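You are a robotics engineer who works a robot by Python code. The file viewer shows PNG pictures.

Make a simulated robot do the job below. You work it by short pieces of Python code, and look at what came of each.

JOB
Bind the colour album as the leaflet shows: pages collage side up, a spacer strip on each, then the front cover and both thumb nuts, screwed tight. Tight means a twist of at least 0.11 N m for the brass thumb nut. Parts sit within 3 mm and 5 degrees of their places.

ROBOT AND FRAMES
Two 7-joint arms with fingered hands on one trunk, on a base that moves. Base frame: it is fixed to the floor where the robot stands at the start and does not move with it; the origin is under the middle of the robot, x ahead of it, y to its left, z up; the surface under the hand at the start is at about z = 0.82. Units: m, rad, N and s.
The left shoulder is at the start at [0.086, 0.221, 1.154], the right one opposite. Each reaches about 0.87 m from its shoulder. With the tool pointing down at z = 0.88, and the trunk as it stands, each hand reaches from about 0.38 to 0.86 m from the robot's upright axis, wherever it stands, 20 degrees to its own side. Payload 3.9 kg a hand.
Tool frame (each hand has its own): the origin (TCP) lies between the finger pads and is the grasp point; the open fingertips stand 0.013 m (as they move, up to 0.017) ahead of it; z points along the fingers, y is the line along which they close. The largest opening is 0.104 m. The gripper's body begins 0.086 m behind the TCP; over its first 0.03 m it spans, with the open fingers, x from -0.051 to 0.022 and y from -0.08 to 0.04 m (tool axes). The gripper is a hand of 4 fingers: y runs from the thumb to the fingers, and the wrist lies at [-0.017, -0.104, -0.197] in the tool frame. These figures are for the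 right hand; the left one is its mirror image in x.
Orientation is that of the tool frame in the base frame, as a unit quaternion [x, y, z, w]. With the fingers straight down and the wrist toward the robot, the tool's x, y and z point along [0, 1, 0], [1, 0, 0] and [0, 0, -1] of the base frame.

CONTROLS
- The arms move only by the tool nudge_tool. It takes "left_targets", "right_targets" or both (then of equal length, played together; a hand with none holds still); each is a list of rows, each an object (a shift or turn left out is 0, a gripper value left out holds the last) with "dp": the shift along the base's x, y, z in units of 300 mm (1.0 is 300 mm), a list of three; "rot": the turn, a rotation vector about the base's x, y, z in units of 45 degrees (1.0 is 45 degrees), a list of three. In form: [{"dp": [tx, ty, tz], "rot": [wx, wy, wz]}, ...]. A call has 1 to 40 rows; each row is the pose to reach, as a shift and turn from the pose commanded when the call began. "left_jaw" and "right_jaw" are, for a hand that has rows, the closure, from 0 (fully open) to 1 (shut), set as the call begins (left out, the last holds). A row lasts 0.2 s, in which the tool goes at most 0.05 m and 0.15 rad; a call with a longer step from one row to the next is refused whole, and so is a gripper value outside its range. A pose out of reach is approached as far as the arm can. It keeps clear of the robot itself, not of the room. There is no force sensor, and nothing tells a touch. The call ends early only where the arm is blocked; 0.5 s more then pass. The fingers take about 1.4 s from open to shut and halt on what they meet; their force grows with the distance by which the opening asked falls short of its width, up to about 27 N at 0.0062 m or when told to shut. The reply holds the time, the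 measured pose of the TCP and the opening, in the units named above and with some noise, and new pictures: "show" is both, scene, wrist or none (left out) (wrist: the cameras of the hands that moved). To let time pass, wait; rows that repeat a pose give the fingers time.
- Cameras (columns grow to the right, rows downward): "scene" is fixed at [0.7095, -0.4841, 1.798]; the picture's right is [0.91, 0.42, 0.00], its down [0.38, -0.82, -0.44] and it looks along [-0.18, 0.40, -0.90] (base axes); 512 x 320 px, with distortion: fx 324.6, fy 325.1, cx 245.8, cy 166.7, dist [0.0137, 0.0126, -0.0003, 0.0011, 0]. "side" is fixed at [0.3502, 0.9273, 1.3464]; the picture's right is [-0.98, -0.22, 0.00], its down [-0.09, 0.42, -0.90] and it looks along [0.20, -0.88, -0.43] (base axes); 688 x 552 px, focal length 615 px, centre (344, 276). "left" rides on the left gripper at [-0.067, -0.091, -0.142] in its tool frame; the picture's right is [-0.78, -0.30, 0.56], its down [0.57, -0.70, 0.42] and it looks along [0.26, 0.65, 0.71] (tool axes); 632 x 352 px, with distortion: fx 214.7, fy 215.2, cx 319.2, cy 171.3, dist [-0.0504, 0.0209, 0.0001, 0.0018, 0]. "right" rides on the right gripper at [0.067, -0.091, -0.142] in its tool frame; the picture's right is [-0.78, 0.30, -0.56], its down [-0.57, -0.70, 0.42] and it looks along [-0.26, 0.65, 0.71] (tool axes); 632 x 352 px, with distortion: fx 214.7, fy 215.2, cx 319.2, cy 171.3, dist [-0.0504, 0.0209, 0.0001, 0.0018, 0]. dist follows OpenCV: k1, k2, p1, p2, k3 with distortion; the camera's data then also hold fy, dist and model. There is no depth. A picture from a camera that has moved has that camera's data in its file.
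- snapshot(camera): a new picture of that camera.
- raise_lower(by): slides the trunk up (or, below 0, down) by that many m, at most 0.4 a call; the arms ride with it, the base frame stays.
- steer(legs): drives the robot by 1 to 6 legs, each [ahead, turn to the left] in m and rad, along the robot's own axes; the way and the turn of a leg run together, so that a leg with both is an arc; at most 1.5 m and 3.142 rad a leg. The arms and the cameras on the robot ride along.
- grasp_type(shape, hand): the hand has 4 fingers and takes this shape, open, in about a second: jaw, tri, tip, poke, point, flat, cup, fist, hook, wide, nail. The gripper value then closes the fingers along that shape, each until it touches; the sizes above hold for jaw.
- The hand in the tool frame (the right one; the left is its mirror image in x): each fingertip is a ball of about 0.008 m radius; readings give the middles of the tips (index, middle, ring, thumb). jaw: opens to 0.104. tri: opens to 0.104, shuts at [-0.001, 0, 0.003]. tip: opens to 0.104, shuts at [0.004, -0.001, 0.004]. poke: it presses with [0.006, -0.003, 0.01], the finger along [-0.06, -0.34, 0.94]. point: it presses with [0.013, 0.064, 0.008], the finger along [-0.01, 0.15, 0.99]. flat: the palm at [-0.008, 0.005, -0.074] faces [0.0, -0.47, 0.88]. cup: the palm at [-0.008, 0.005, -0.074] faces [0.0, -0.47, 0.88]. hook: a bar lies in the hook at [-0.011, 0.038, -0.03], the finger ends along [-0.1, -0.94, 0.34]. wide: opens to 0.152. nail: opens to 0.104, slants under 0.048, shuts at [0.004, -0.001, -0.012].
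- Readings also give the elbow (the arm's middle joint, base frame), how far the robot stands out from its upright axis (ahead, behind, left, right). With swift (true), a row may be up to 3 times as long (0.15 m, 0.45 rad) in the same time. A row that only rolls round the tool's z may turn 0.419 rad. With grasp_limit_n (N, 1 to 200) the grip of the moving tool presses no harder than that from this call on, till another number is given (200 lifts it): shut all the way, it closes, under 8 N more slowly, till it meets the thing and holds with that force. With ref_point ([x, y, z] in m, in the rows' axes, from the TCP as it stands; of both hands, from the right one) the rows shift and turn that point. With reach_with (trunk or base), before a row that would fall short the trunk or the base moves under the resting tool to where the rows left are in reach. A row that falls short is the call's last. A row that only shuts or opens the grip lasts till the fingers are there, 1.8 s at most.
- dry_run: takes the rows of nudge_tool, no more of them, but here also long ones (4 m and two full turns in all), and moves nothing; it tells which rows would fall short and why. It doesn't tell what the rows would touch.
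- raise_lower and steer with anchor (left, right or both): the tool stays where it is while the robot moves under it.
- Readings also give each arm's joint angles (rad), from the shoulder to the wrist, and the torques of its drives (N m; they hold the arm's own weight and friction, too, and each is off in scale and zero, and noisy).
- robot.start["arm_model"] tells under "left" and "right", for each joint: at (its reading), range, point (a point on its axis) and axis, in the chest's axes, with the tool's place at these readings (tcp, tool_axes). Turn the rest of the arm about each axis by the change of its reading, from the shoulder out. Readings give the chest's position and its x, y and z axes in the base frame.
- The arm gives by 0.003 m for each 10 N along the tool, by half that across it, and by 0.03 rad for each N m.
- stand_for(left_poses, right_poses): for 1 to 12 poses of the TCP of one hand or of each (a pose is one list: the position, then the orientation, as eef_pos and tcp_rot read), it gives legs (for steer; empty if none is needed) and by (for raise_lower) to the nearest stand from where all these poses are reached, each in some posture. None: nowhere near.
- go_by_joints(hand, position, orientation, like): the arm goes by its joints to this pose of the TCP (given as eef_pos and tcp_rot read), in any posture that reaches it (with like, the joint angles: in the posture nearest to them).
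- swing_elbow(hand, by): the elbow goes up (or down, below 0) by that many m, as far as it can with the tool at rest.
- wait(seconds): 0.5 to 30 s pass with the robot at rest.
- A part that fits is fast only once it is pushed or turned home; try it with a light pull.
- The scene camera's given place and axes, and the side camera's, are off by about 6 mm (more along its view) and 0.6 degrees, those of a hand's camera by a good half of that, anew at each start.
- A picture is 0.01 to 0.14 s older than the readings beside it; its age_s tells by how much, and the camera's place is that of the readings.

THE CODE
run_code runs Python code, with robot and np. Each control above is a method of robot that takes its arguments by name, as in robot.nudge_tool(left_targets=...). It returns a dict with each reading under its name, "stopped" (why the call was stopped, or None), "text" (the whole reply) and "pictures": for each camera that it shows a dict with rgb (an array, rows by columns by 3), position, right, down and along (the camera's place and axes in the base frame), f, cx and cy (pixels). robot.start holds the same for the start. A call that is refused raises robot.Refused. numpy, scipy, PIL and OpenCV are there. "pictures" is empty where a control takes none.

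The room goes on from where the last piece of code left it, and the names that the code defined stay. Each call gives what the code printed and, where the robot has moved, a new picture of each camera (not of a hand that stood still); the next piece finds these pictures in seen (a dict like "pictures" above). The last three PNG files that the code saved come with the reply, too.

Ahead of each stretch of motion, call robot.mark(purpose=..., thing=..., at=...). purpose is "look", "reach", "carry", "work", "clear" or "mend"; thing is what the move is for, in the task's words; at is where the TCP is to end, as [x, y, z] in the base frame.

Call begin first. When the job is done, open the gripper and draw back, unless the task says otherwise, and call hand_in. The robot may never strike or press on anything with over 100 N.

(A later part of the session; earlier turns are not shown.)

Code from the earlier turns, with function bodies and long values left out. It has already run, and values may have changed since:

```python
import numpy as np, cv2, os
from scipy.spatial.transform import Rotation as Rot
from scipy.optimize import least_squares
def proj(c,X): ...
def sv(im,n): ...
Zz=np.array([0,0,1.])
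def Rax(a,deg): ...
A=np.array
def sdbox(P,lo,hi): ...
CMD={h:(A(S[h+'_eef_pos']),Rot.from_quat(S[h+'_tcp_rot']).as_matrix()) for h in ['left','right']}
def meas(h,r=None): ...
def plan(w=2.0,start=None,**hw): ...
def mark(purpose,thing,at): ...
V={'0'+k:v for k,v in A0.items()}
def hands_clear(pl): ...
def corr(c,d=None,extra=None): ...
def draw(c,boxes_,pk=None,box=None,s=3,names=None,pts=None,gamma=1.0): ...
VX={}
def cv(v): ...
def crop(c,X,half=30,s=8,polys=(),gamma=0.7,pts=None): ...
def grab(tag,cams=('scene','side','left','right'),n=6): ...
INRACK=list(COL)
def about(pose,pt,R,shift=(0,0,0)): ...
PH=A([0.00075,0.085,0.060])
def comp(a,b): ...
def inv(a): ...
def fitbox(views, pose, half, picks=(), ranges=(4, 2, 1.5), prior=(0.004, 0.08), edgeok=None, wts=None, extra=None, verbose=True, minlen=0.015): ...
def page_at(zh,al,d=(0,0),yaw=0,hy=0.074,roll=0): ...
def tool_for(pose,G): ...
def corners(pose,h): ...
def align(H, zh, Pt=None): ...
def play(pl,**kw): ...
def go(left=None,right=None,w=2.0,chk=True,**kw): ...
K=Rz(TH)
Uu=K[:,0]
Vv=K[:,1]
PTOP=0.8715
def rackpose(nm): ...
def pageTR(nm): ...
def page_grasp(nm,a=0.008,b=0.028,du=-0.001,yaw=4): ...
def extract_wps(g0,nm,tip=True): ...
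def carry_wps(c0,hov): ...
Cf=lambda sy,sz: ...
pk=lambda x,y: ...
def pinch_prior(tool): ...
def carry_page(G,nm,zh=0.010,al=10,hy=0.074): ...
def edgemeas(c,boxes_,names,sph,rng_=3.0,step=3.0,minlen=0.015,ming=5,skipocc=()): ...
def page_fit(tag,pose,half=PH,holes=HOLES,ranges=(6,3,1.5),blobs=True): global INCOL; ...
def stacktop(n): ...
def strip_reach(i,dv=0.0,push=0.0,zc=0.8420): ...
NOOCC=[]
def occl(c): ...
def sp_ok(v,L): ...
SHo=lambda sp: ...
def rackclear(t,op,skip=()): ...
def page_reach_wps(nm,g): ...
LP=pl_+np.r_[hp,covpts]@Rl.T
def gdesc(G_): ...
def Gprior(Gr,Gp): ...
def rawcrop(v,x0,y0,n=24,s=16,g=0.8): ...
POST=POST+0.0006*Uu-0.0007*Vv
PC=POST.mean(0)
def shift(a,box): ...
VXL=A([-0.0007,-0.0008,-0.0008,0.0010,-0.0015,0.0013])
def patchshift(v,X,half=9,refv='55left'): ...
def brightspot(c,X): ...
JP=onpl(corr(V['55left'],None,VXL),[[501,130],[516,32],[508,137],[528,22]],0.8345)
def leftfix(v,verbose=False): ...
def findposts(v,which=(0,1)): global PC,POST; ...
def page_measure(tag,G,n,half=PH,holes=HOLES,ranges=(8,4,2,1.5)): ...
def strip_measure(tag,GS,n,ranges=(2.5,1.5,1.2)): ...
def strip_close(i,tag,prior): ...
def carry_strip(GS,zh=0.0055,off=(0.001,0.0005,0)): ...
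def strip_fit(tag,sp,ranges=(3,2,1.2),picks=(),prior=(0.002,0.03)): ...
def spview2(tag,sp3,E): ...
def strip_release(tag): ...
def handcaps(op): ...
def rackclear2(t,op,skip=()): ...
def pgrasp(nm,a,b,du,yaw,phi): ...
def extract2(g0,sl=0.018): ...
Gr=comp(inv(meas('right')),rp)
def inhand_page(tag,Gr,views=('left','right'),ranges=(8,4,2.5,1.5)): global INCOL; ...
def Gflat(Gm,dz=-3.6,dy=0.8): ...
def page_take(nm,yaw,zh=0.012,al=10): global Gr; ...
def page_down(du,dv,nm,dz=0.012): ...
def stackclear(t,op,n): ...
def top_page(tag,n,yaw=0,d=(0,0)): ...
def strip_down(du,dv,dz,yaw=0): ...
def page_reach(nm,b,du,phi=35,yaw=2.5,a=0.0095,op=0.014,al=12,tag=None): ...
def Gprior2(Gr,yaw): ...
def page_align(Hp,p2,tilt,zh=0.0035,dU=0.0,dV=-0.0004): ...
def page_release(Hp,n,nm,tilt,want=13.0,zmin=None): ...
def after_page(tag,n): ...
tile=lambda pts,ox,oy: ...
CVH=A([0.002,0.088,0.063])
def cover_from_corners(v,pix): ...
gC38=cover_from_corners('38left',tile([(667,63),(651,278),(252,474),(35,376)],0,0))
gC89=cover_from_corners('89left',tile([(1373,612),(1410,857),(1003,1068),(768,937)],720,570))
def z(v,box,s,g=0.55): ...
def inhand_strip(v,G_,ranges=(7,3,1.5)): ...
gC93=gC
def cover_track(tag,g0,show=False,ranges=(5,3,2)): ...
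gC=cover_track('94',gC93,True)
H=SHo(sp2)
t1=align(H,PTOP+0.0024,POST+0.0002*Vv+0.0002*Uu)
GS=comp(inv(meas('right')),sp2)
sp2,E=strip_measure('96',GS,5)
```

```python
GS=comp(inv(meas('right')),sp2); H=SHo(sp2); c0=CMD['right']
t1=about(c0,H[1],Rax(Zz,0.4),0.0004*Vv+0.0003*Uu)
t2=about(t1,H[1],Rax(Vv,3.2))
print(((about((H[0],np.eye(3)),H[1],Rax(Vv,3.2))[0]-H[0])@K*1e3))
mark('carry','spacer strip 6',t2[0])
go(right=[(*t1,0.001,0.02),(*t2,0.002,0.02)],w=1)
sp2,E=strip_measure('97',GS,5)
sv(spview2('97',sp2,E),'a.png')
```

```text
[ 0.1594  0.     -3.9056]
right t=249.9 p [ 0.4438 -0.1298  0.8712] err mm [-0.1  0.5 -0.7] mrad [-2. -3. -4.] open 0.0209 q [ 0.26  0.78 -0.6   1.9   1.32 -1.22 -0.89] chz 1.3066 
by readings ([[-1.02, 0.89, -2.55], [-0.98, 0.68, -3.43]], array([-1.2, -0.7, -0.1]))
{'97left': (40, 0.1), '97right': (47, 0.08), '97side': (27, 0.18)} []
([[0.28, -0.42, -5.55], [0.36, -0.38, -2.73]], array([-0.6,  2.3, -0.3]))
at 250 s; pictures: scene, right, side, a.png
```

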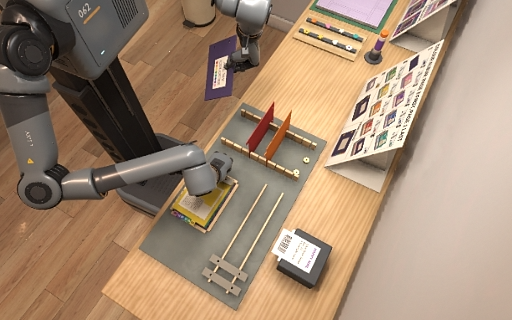

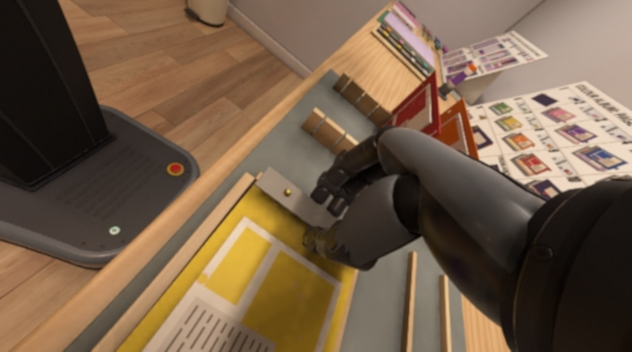

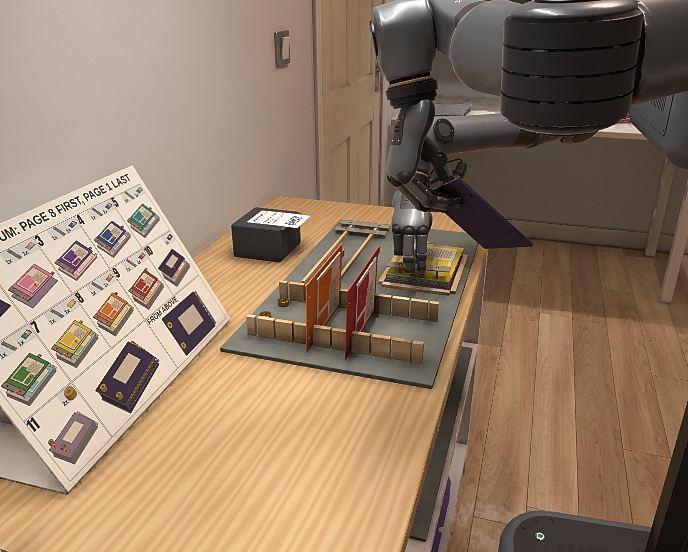

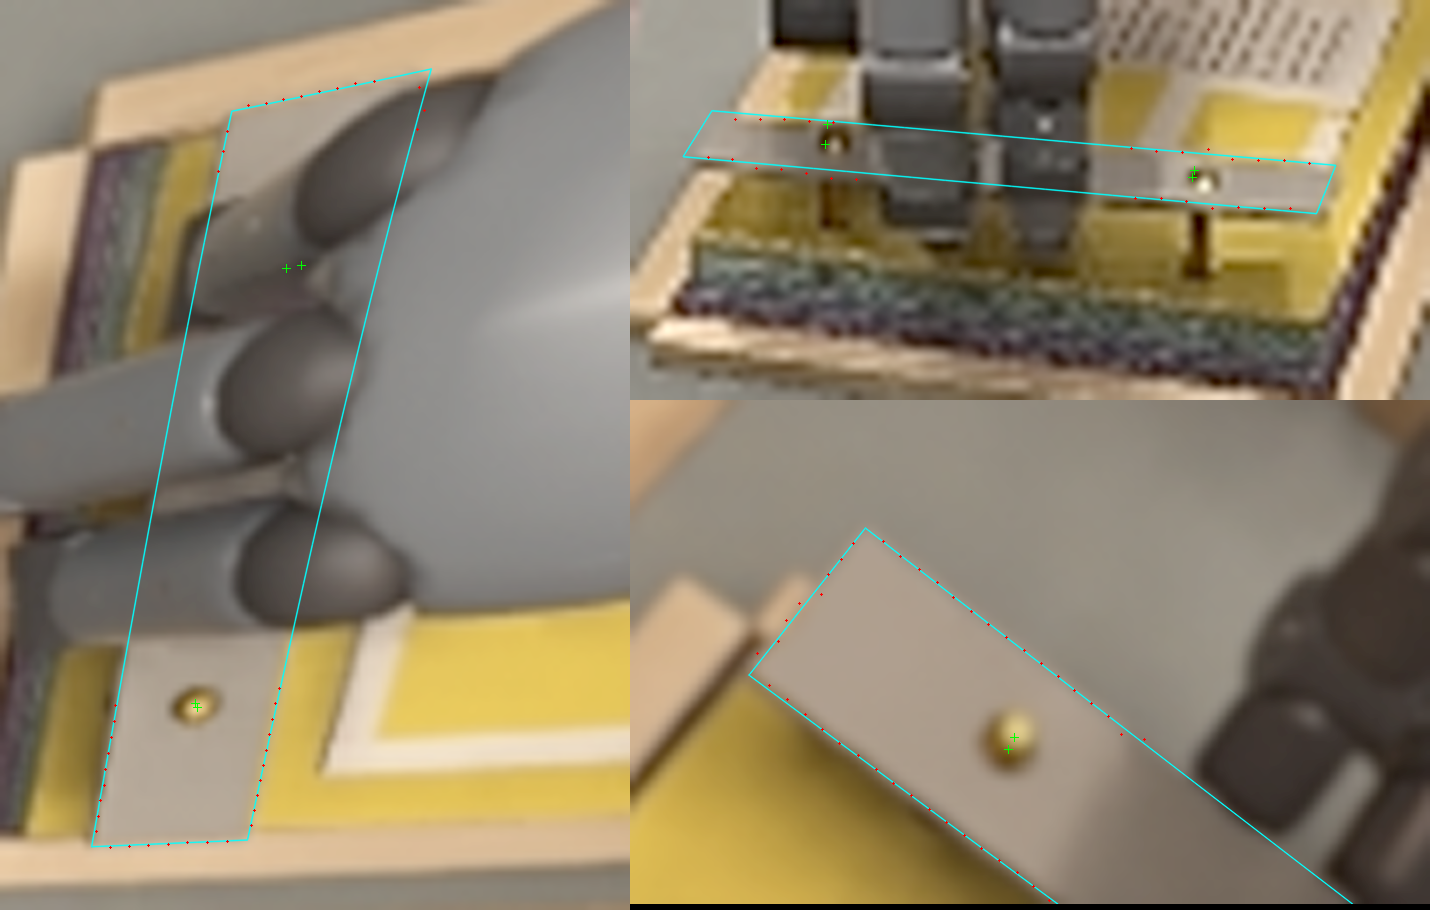

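```python
sv(strip_release('98'),'a.png'); gC=cover_track('98',gC)
```

```text
right t=251.5 p [ 0.4435 -0.1297  0.8713] err mm [-0.4  0.6 -0.6] mrad [ 0. -3. -4.] open 0.036 q [ 0.26  0.78 -0.6   1.9   1.32 -1.22 -0.89] chz 1.3066 
98left 251.5 rot from first [-6.9 -2.7 -0.2] tips (x,y,depth) [[1.6, -10.2, 27.6], [3.2, 7.7, 29.0], [2.2, 26.7, 31.5], [-8.6, -2.3, 26.9]]
at 252 s; pictures: scene, right, side, a.png
```

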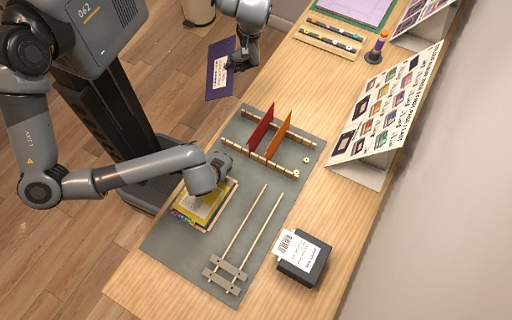

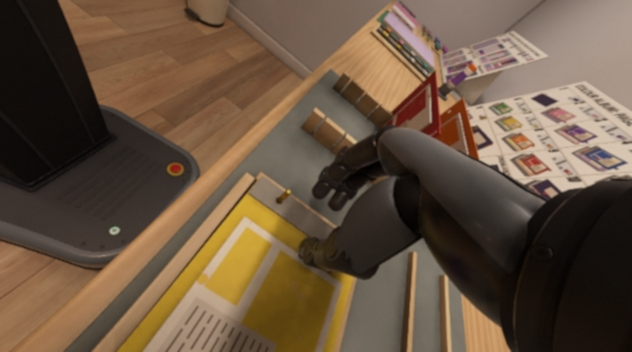

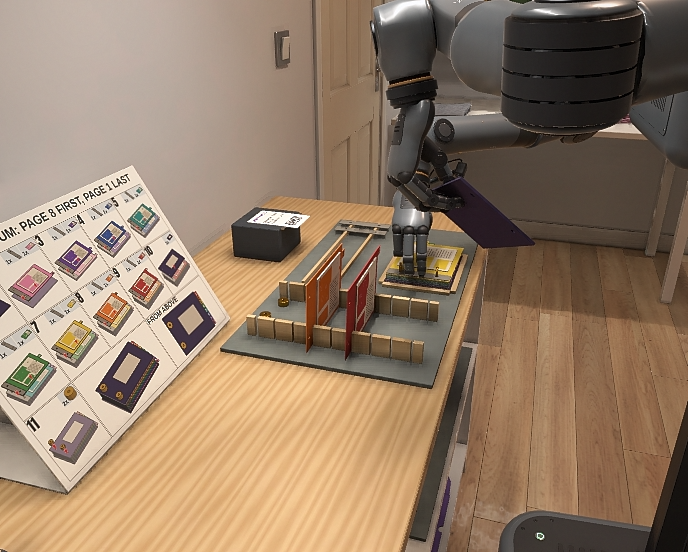

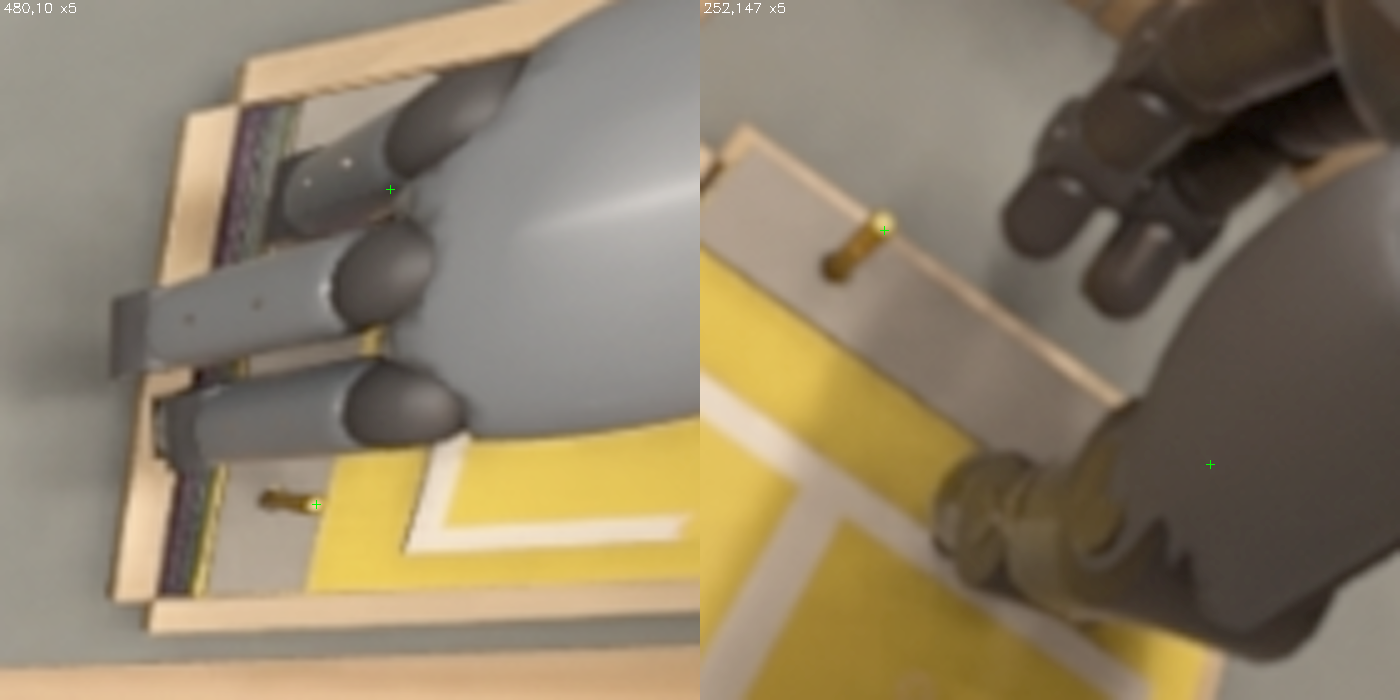

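```python
page_reach('orange',0.021,-0.001,al=12.5,tag='99')
leftfix('99left'); sv(np.hstack([crop(cv('99left'),PC,60,6,pts=POST)]),'b.png')
```

```text
posts 11.1 others 19.4 own, early 40.4 hands 0.113
right t=256.4 p [ 0.5673 -0.0152  0.9242] err mm [-1.6 -1.6 -0.6] mrad [-3.  1. -1.] open 0.0133 q [ 0.04  0.24 -0.46  1.78  0.51 -0.63  0.87] chz 1.3066 
[ -2.4942   7.7967 -21.6   ] [[ 12.743   15.0803 -17.7834]
 [ 12.4456   3.8706 -33.0039]
 [-11.9068 -53.3946 -15.5488]
 [-18.7685  11.0049 -23.1047]]
at 256 s; pictures: scene, right, side, a.png, b.png
```

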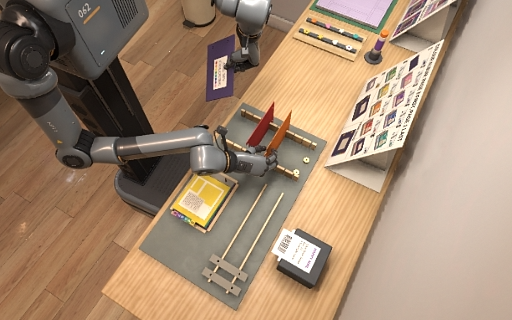

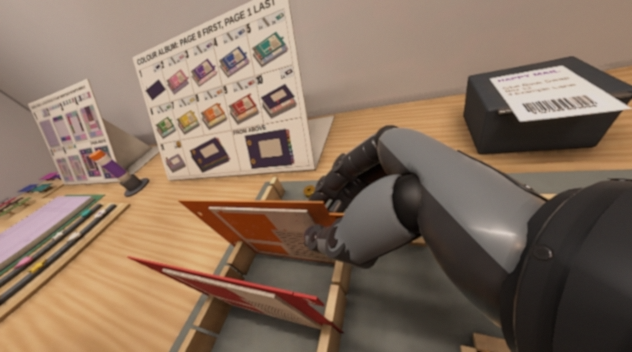

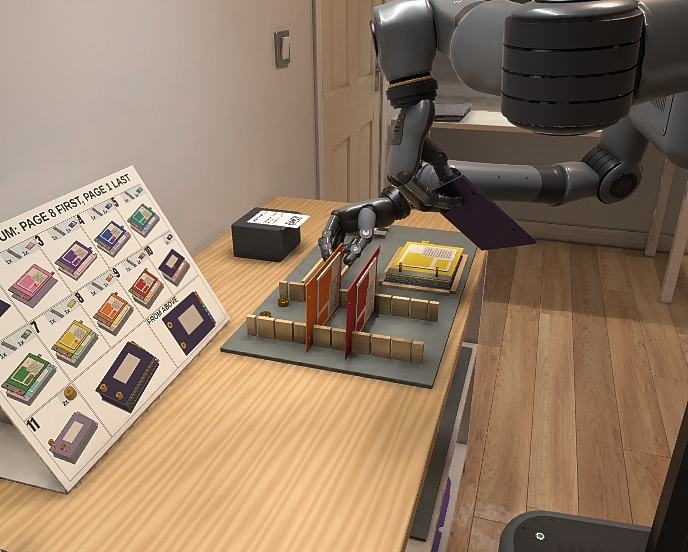

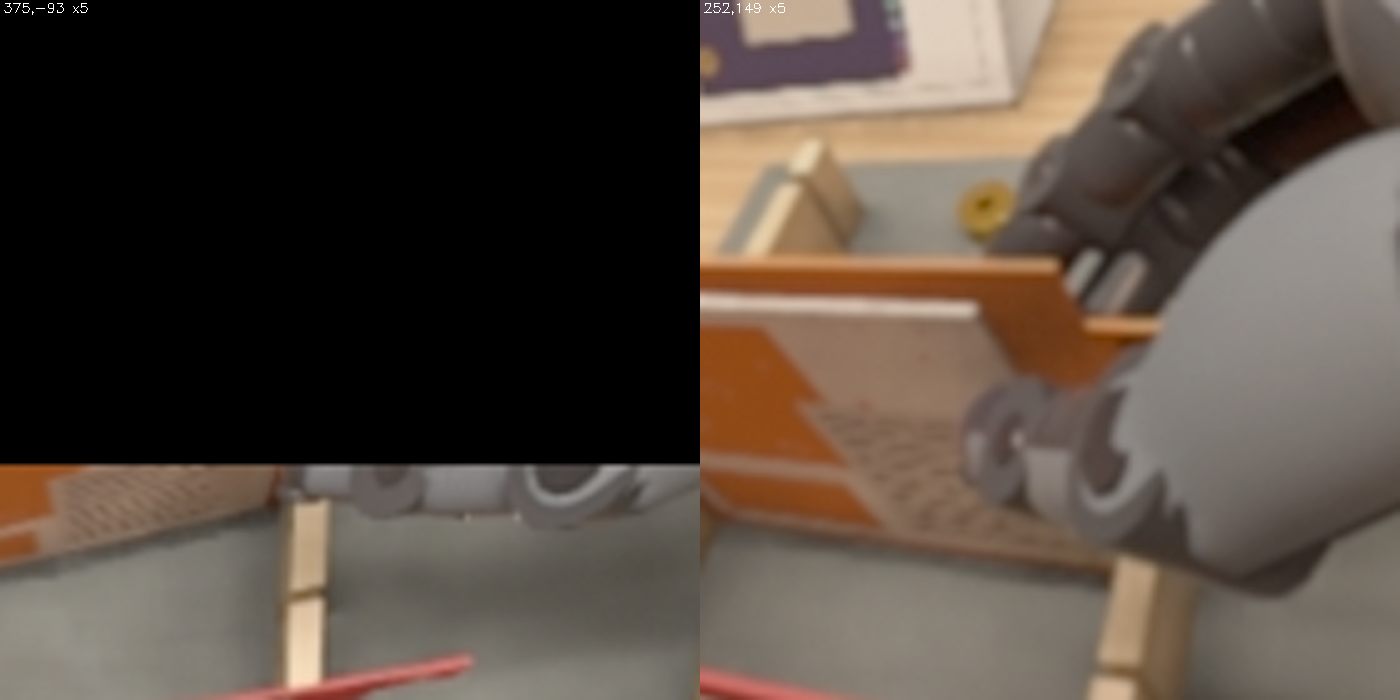

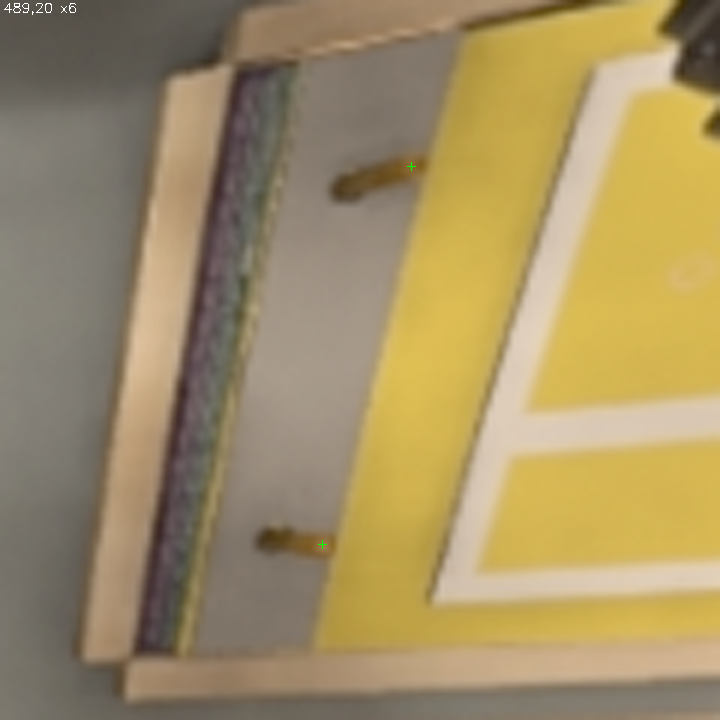

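```python
def page_take(nm,yaw,zh=0.012,al=10,off=(0,0)):
    global Gr
    t=(CMD['right'][0]+off[0]*Uu+off[1]*Vv,CMD['right'][1]); mark('reach',nm+' page',t[0])
    play({'right':[t]*2},rjaw=1.0,grasp_limit_n=22)
    Gr=comp(inv(meas('right')),rackpose(nm)); G=Gprior2(Gr,yaw)
    hov=tool_for(page_at(PTOP+zh,al),G); ex=extract_wps(CMD['right'],nm,False); wp=ex+carry_wps(ex[-1],hov); INRACK.remove(nm)
    pl=plan(right=wp); cl=9
    for t in pl['right'][5:]:
        P=corners(comp(t,G),PH)
        for k in INRACK: c,R=rackpose(k); cl=min(cl,sdbox((P-c)@R,[-0.002,-0.099,-0.06],[0.002,0.085,0.06]).min())
    print('to other pages %.3f'%cl,'hands',hands_clear(pl).min(),'page-left %.3f'%min(sdbox((LP-comp(t,G)[0])@comp(t,G)[1],-PH,PH).min() for t in pl['right']))
    assert cl>0.008
    mark('carry',nm+' page',hov[0]); go(right=wp); return G
def Gprior2(Gr,yaw):
    R=Gr[1]@Rot.from_rotvec(np.radians([-2.0,3.5,-5.0-(yaw-4)])).as_matrix(); t=inv(Gr)[0].copy(); t[0]=0.0015; t[2]-=0.004; t[1]+=0.0003
    return (-R@t,R)
G=page_take('orange',2.5,zh=0.013,al=13,off=(0.001,0.0015))
p2,Hp,im=page_measure('100',G,6,ranges=(10,6,3,1.5)); sv(im,'a.png'); print(gdesc(G),gdesc(comp(inv(meas('right')),p2))); gC=cover_track('100',gC)
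```

```text
right t=257.3 p [ 0.5696 -0.0142  0.9238] err mm [-0.5 -2.  -1. ] mrad [ 1.  0. -1.] open 0.0 q [ 0.04  0.24 -0.46  1.77  0.51 -0.63  0.86] chz 1.3066 
to other pages 0.027 hands 0.113 page-left 0.146
right t=262.6 p [ 0.4632 -0.2779  0.9151] err mm [-1.2  0.2 -1.6] mrad [-5.  0. -4.] open 0.0 q [ 0.34  0.82 -0.32  1.39  1.55 -1.79  1.36] chz 1.3066 
{'100right': (100, 0.11), '100left': (81, 0.09)} []
edges: holes rel posts [[-0.66, -2.9, 4.18], [-0.63, -3.37, 2.86]] tilt 15.7
(array([  1.5, -75.5,  34. ]), array([-2. ,  3.5, -3.5])) (array([  0.7, -74.2,  33.9]), array([-2.2,  2.3, -5.9]))
100left 262.6 rot from first [-6.5 -3.2  1.3] tips (x,y,depth) [[0.0, -10.6, 26.4], [1.3, 6.7, 29.8], [1.8, 26.1, 32.4], [-9.0, -2.2, 26.5]]
at 263 s; pictures: scene, right, side, a.png
```

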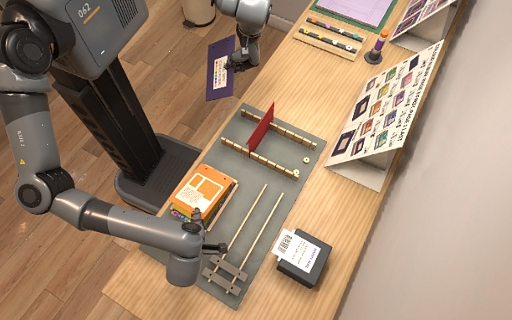

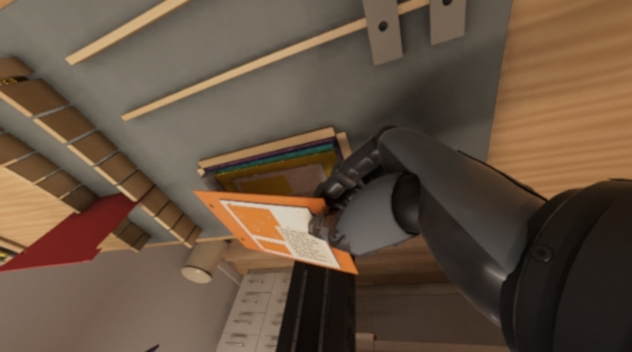

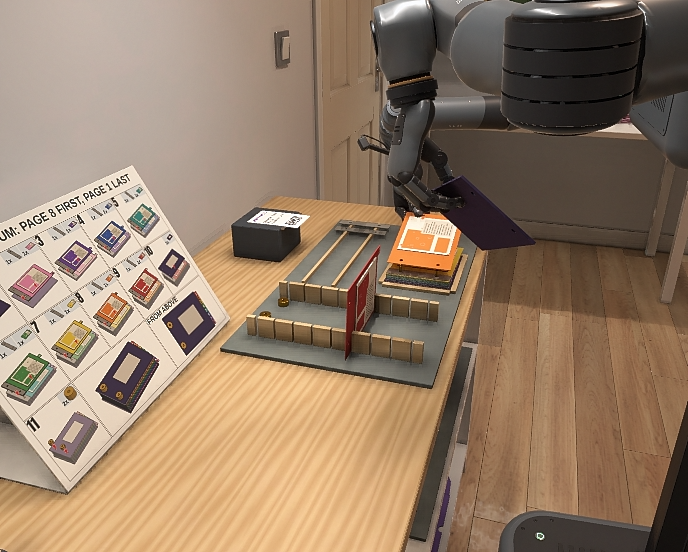

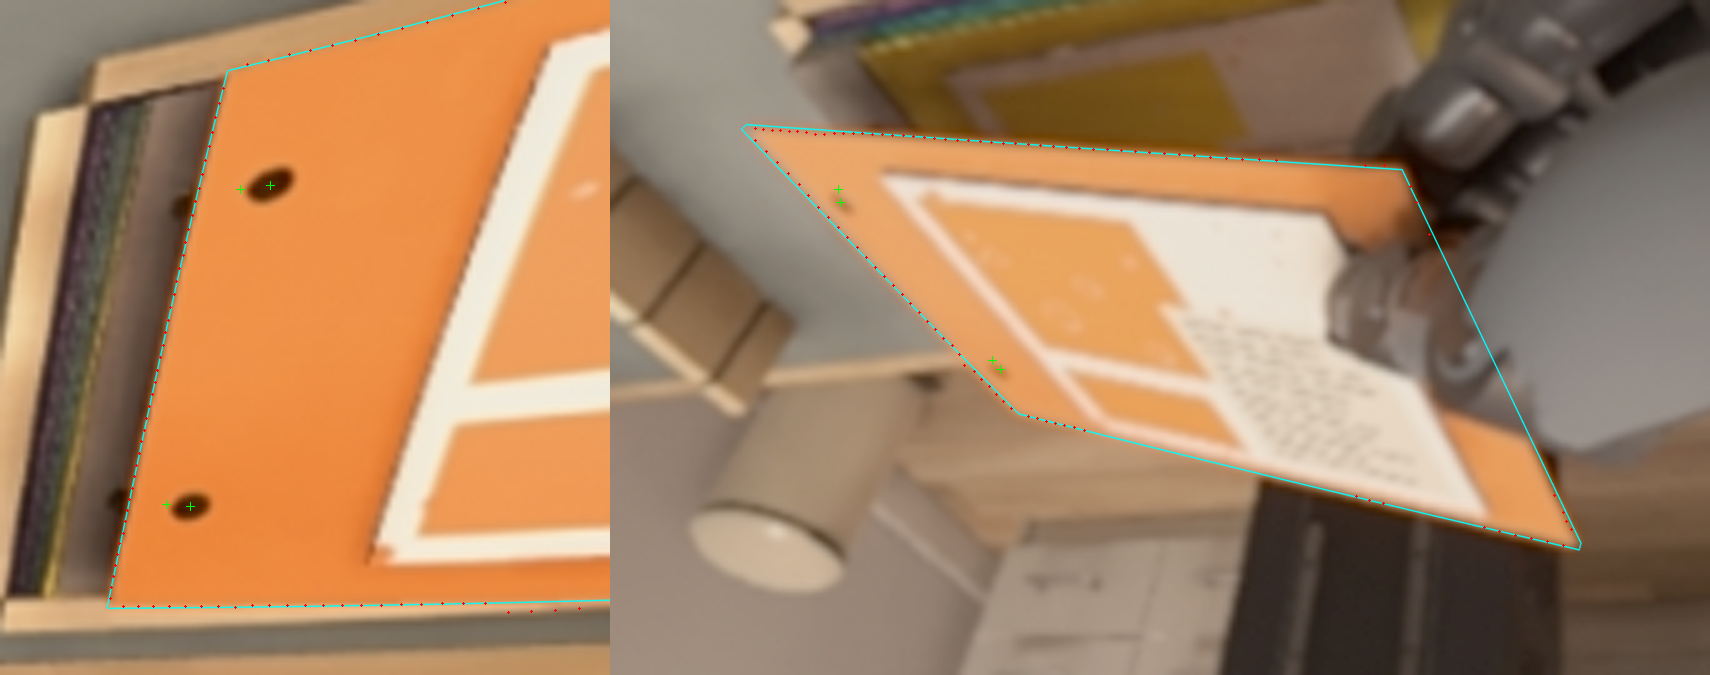

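```python
G=comp(inv(meas('right')),p2)
print([(al,stackclear(tool_for(page_at(PTOP-0.012,al),G),0,6)) for al in (12,13,14,15,16)])
t1=page_align(Hp,p2,14.5,zh=0.004)
mark('carry','orange page',t1[0])
go(right=[(*t1,0.004)],w=1)
p2,Hp,im=page_measure('101',G,6,ranges=(5,3,1.5)); sv(im,'a.png')
```

```text
[(12, 2.6), (13, 4.9), (14, 7.4), (15, 9.9), (16, 12.4)]
right t=263.4 p [ 0.4639 -0.2759  0.9104] err mm [-1.1  0.6 -3. ] mrad [-0.  2.  4.] open 0.0 q [ 0.36  0.8  -0.32  1.34  1.56 -1.8   1.34] chz 1.3066 
101left jig shifts [[-0.5699999928474426, -1.2300000190734863], [-1.4700000286102295, -0.5699999928474426], [-0.8799999952316284, -1.2999999523162842], [-1.5499999523162842, -0.2800000011920929]]
{'101right': (102, 0.1), '101left': (84, 0.07)} []
edges: holes rel posts [[-0.97, 0.65, 3.81], [-0.94, 0.63, 4.59]] tilt 14.0
at 263 s; pictures: scene, right, side, a.png
```

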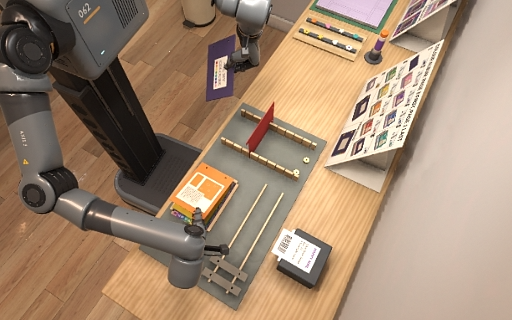

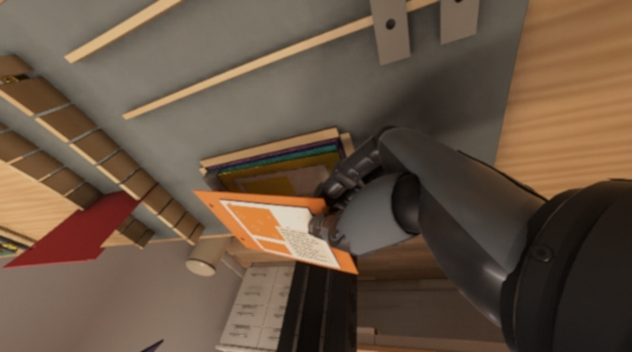

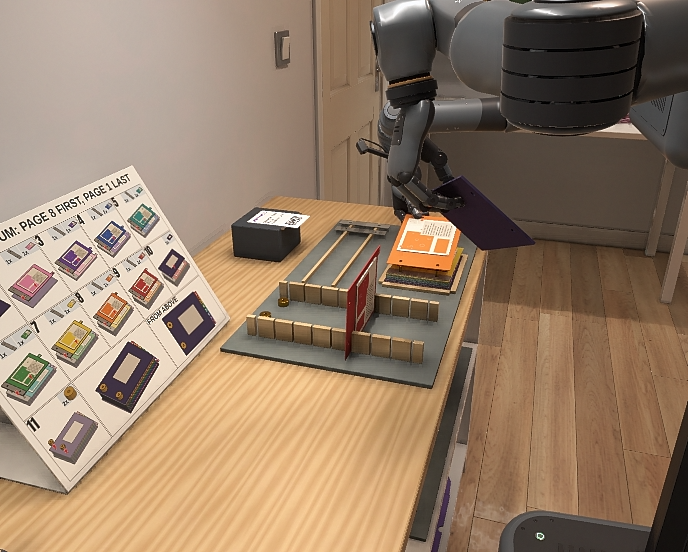

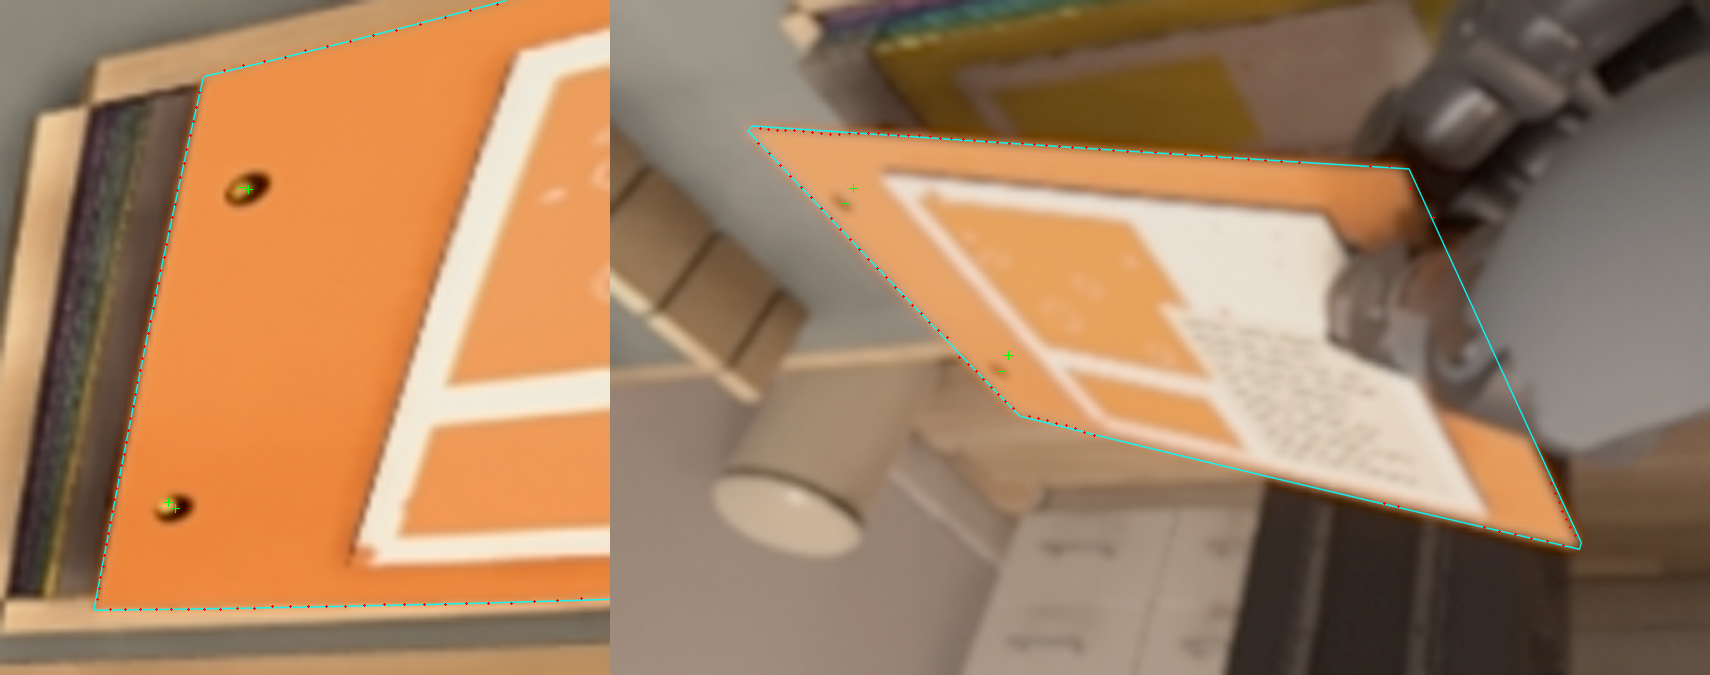

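```python
def leftfix(v,verbose=False):
    sh=[patchshift(v,X,5) for X in JP]; ok=[i for i,s in enumerate(sh) if s is not None and np.abs(s).max()<2.5]
    c=corr(V[v],None,VXL); tgt=A([proj(c,JP[i])[0]+sh[i] for i in ok])
    def f(d):
        e=(proj(corr(V[v],None,VXL+d),JP[ok])-tgt).ravel()/0.15
        return np.r_[np.sign(e)*np.sqrt(2*np.log1p(e*e/2)),d/A([0.0012]*3+[0.003]*3)]
    d0=least_squares(lambda d:np.r_[(proj(corr(V[v],None,VXL+d),JP[ok])-tgt).ravel()/0.3,d/A([0.001]*3+[0.002]*3)],np.zeros(6),x_scale=0.001).x
    VX[v]=VXL+least_squares(f,d0,x_scale=0.001).x
    res=(proj(cv(v),JP[ok])-tgt)
    if verbose or len(ok)<4 or np.abs(res).max()>0.35: print(v,'jig res',res.round(2).tolist(),'post px',proj(cv(v),POST).round(1).tolist())
for v in ('87left','100left','101left'): leftfix(v,True); print(V[v]['position'],V[v]['along'])
p2,Hp,im=page_fit('101',p2,ranges=(3,1.5)); sv(im,'a.png')
```

```text
87left jig res [[0.11, -0.07], [0.0, 0.05], [-0.02, 0.08], [-0.04, -0.04]] post px [[557.4, 47.5], [542.5, 110.5]]
[0.4666 0.0383 1.2275] [-0.2738  0.3928 -0.8779]
100left jig res [[0.13, -0.12], [0.02, 0.02], [-0.03, 0.11], [-0.06, -0.01]] post px [[557.6, 47.4], [542.7, 110.5]]
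[0.4666 0.0384 1.2275] [-0.2738  0.3928 -0.8779]
101left jig res [[-0.25, 0.08], [0.06, 0.01], [0.04, 0.09], [-0.02, -0.23]] post px [[557.6, 47.1], [543.2, 109.9]]
[0.4666 0.0384 1.2275] [-0.2738  0.3927 -0.8779]
{'101right': (103, 0.1), '101left': (84, 0.08)} []
edges: holes rel posts [[-1.07, 0.57, 3.82], [-1.04, 0.68, 4.65]] tilt 13.9
at 263 s; pictures: a.png
```

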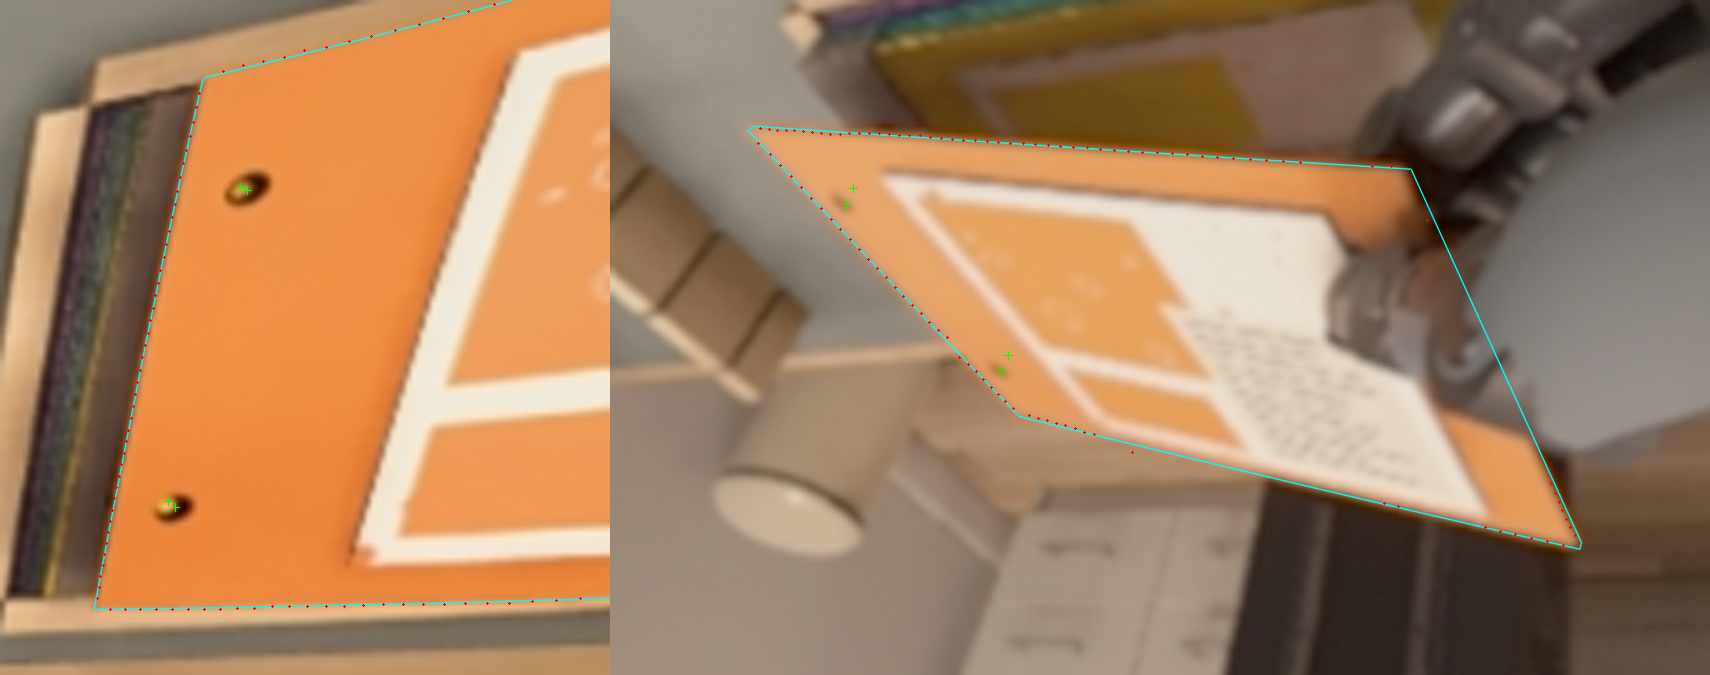

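```python
print([patchshift('101left',X,5,'100left') for X in JP],[patchshift('101left',X,8,'100left') for X in JP])
sv(np.hstack([rawcrop(v,492,120,28,14) for v in ('55left','100left','101left')]),'b.png')
VX['101left']=VX['100left'].copy()
p2,Hp,im=page_fit('101',p2,ranges=(3,1.5)); sv(im,'a.png')
```

```text
[array([0.09, 0.09], dtype=float32), array([0.13, 0.1 ], dtype=float32), array([0.07, 0.16], dtype=float32), array([0.15, 0.18], dtype=float32)] [array([0.09, 0.17], dtype=float32), array([0.12, 0.14], dtype=float32), array([0.08, 0.13], dtype=float32), array([0.13, 0.2 ], dtype=float32)]
{'101right': (104, 0.14), '101left': (83, 0.07)} []
edges: holes rel posts [[-0.56, 0.56, 4.03], [-0.53, 0.23, 4.67]] tilt 14.2
at 263 s; pictures: b.png, a.png
```

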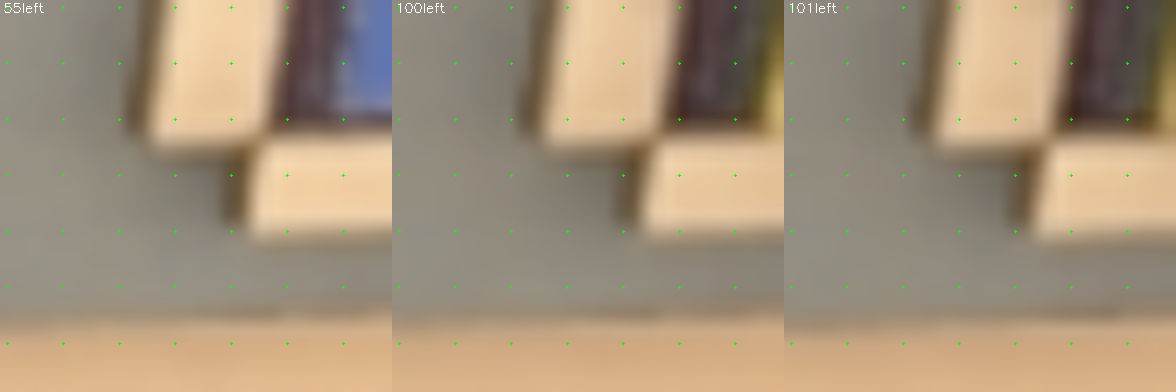

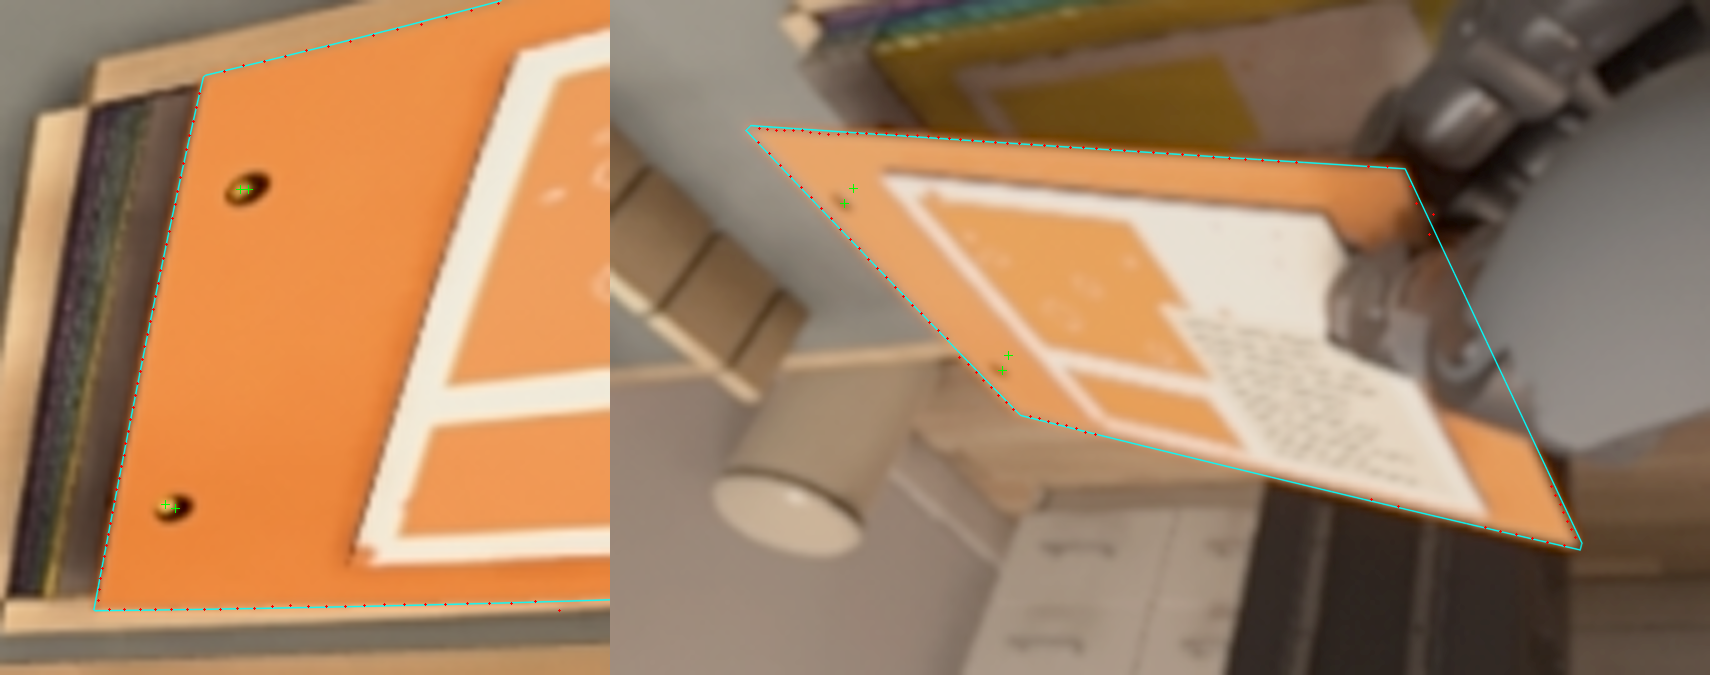

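```python
JU=proj(corr(V['55left'],None,VXL),JP)
def pixshift(v,u,half=6,refv='55left'):
    g=lambda k:cv2.getRectSubPix(V[k]['rgb'].astype(np.float32).mean(2),(2*half+1,2*half+1),tuple(map(float,u))); w=np.eye(2,3,dtype=np.float32)
    try: cv2.findTransformECC(g(refv),g(v),w,cv2.MOTION_TRANSLATION,(3,60,1e-5),None,1)
    except Exception: return None
    return w[:,2]
def leftfix(v,verbose=False):
    sh=[pixshift(v,u,5) for u in JU]; ok=[i for i,s in enumerate(sh) if s is not None and np.abs(s).max()<1.5]
    med=np.median([sh[i] for i in ok],0) if ok else np.zeros(2); tgt=JU+med
    VX[v]=VXL+least_squares(lambda d:np.r_[(proj(corr(V[v],None,VXL+d),JP)-tgt).ravel()/0.05,d/A([0.001]*3+[0.002]*3)],np.zeros(6),x_scale=0.001).x
    if verbose or len(ok)<3: print(v,[None if s is None else s.round(2).tolist() for s in sh],'post px',proj(cv(v),POST).round(1).tolist())
for v in ('79left','87left','100left','101left'): leftfix(v,True)
G=comp(inv(meas('right')),p2); Gorange=G
page_down(0.0004,-0.0007,'orange page',0.015)
p2,Hp,im=page_measure('102',G,6,ranges=(12,7,3,1.5)); sv(im,'a.png'); print(stackclear(meas('right'),0,6))
```

```text
79left [[0.05999999865889549, 0.09000000357627869], [-0.009999999776482582, 0.1599999964237213], [0.10999999940395355, -0.05000000074505806], [-0.11999999731779099, 0.019999999552965164]] post px [[557.6, 47.4], [542.7, 110.6]]
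87left [[-0.029999999329447746, -0.029999999329447746], [-0.05000000074505806, 0.029999999329447746], [0.029999999329447746, -0.029999999329447746], [-0.019999999552965164, 0.009999999776482582]] post px [[557.5, 47.3], [542.6, 110.5]]
100left [[0.15000000596046448, -0.029999999329447746], [-0.0, 0.2199999988079071], [0.2800000011920929, -0.5899999737739563], [0.18000000715255737, -0.019999999552965164]] post px [[557.8, 47.3], [542.8, 110.5]]
101left [[0.17000000178813934, 0.0], [0.07999999821186066, 0.25999999046325684], [0.10999999940395355, 0.4399999976158142], [0.10999999940395355, 0.10999999940395355]] post px [[557.7, 47.5], [542.8, 110.7]]
right t=264.8 p [ 0.4645 -0.2774  0.8961] err mm [-0.8 -0.2 -1.3] mrad [-1.  2.  1.] open 0.0 q [ 0.37  0.78 -0.34  1.29  1.54 -1.78  1.3 ] chz 1.3066 
{'102right': (109, 0.11), '102left': (86, 0.12)} []
edges: holes rel posts [[0.02, 0.18, -8.24], [0.05, 0.07, -7.57]] tilt 13.0
9.1
at 265 s; pictures: scene, right, side, a.png
```

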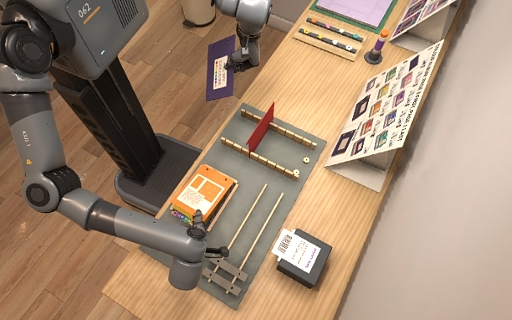

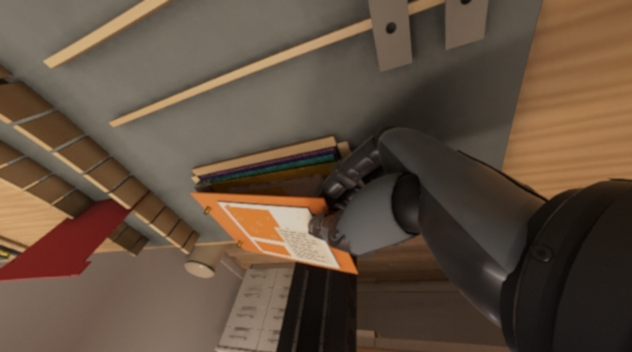

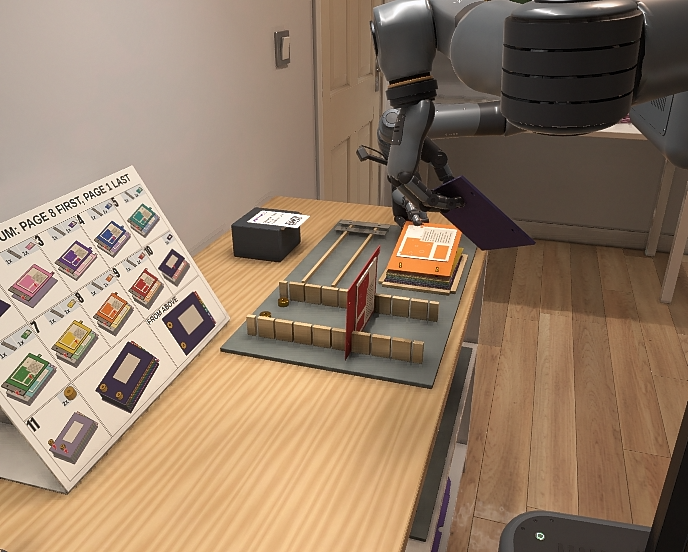

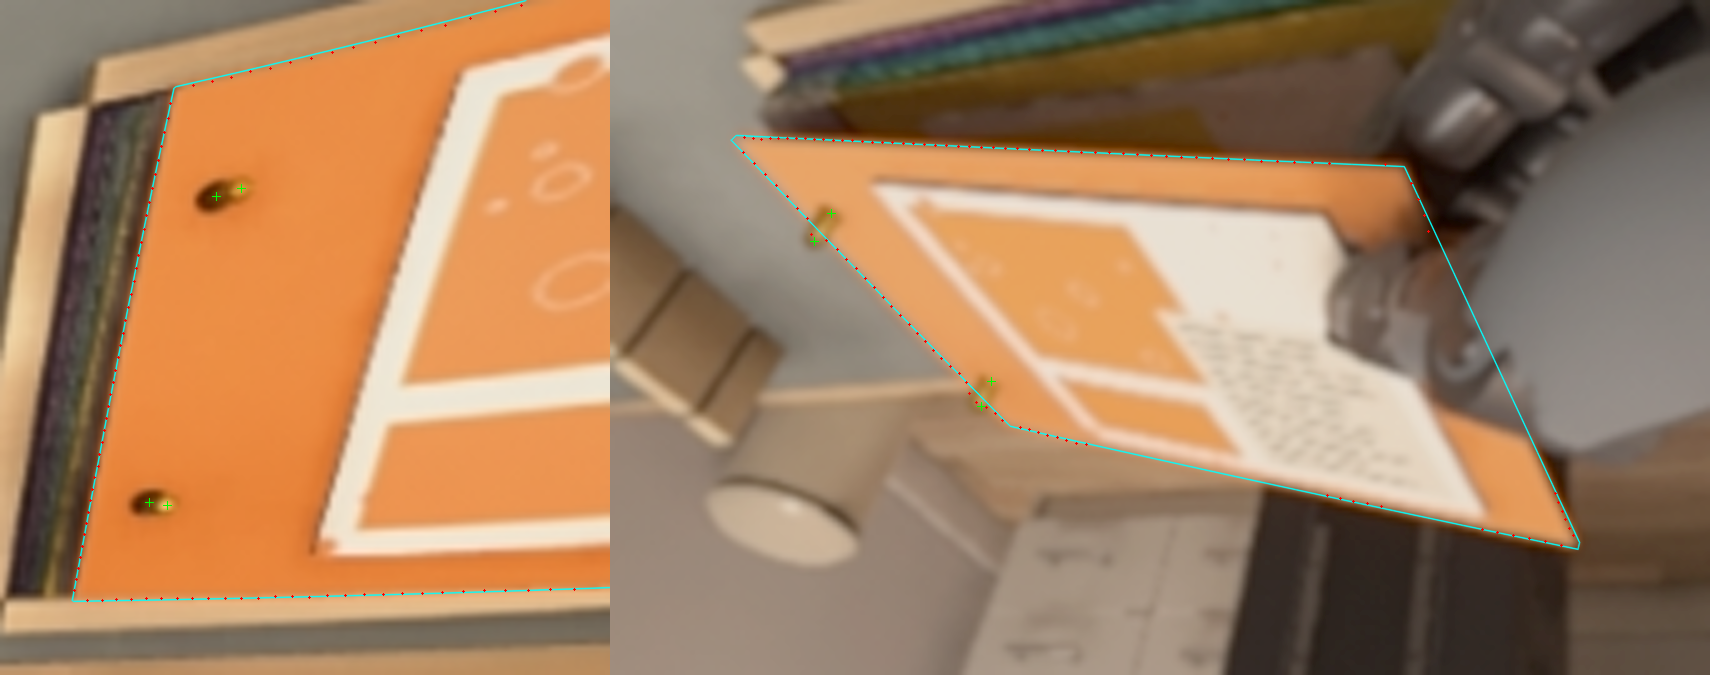

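```python
c0=CMD['right']; mark('carry','orange page',c0[0]-0.003*Zz)
go(right=[(c0[0]-0.0007*Vv-0.0005*Zz,c0[1],0.001),(c0[0]-0.0007*Vv-0.002*Zz,c0[1],0.002)],w=1)
p2,Hp,im=page_measure('103',G,6,ranges=(12,7,3,1.5)); sv(im,'a.png'); print(stackclear(meas('right'),0,6))
```

```text
right t=265.5 p [ 0.4652 -0.278   0.8941] err mm [-0.1 -0.1 -1.3] mrad [-0.  2.  4.] open 0.0 q [ 0.37  0.78 -0.34  1.28  1.54 -1.78  1.29] chz 1.3066 
{'103right': (111, 0.11), '103left': (86, 0.11)} []
edges: holes rel posts [[-0.14, -0.43, -8.97], [-0.11, -0.48, -8.32]] tilt 12.5
7.9
at 266 s; pictures: scene, side, a.png
```

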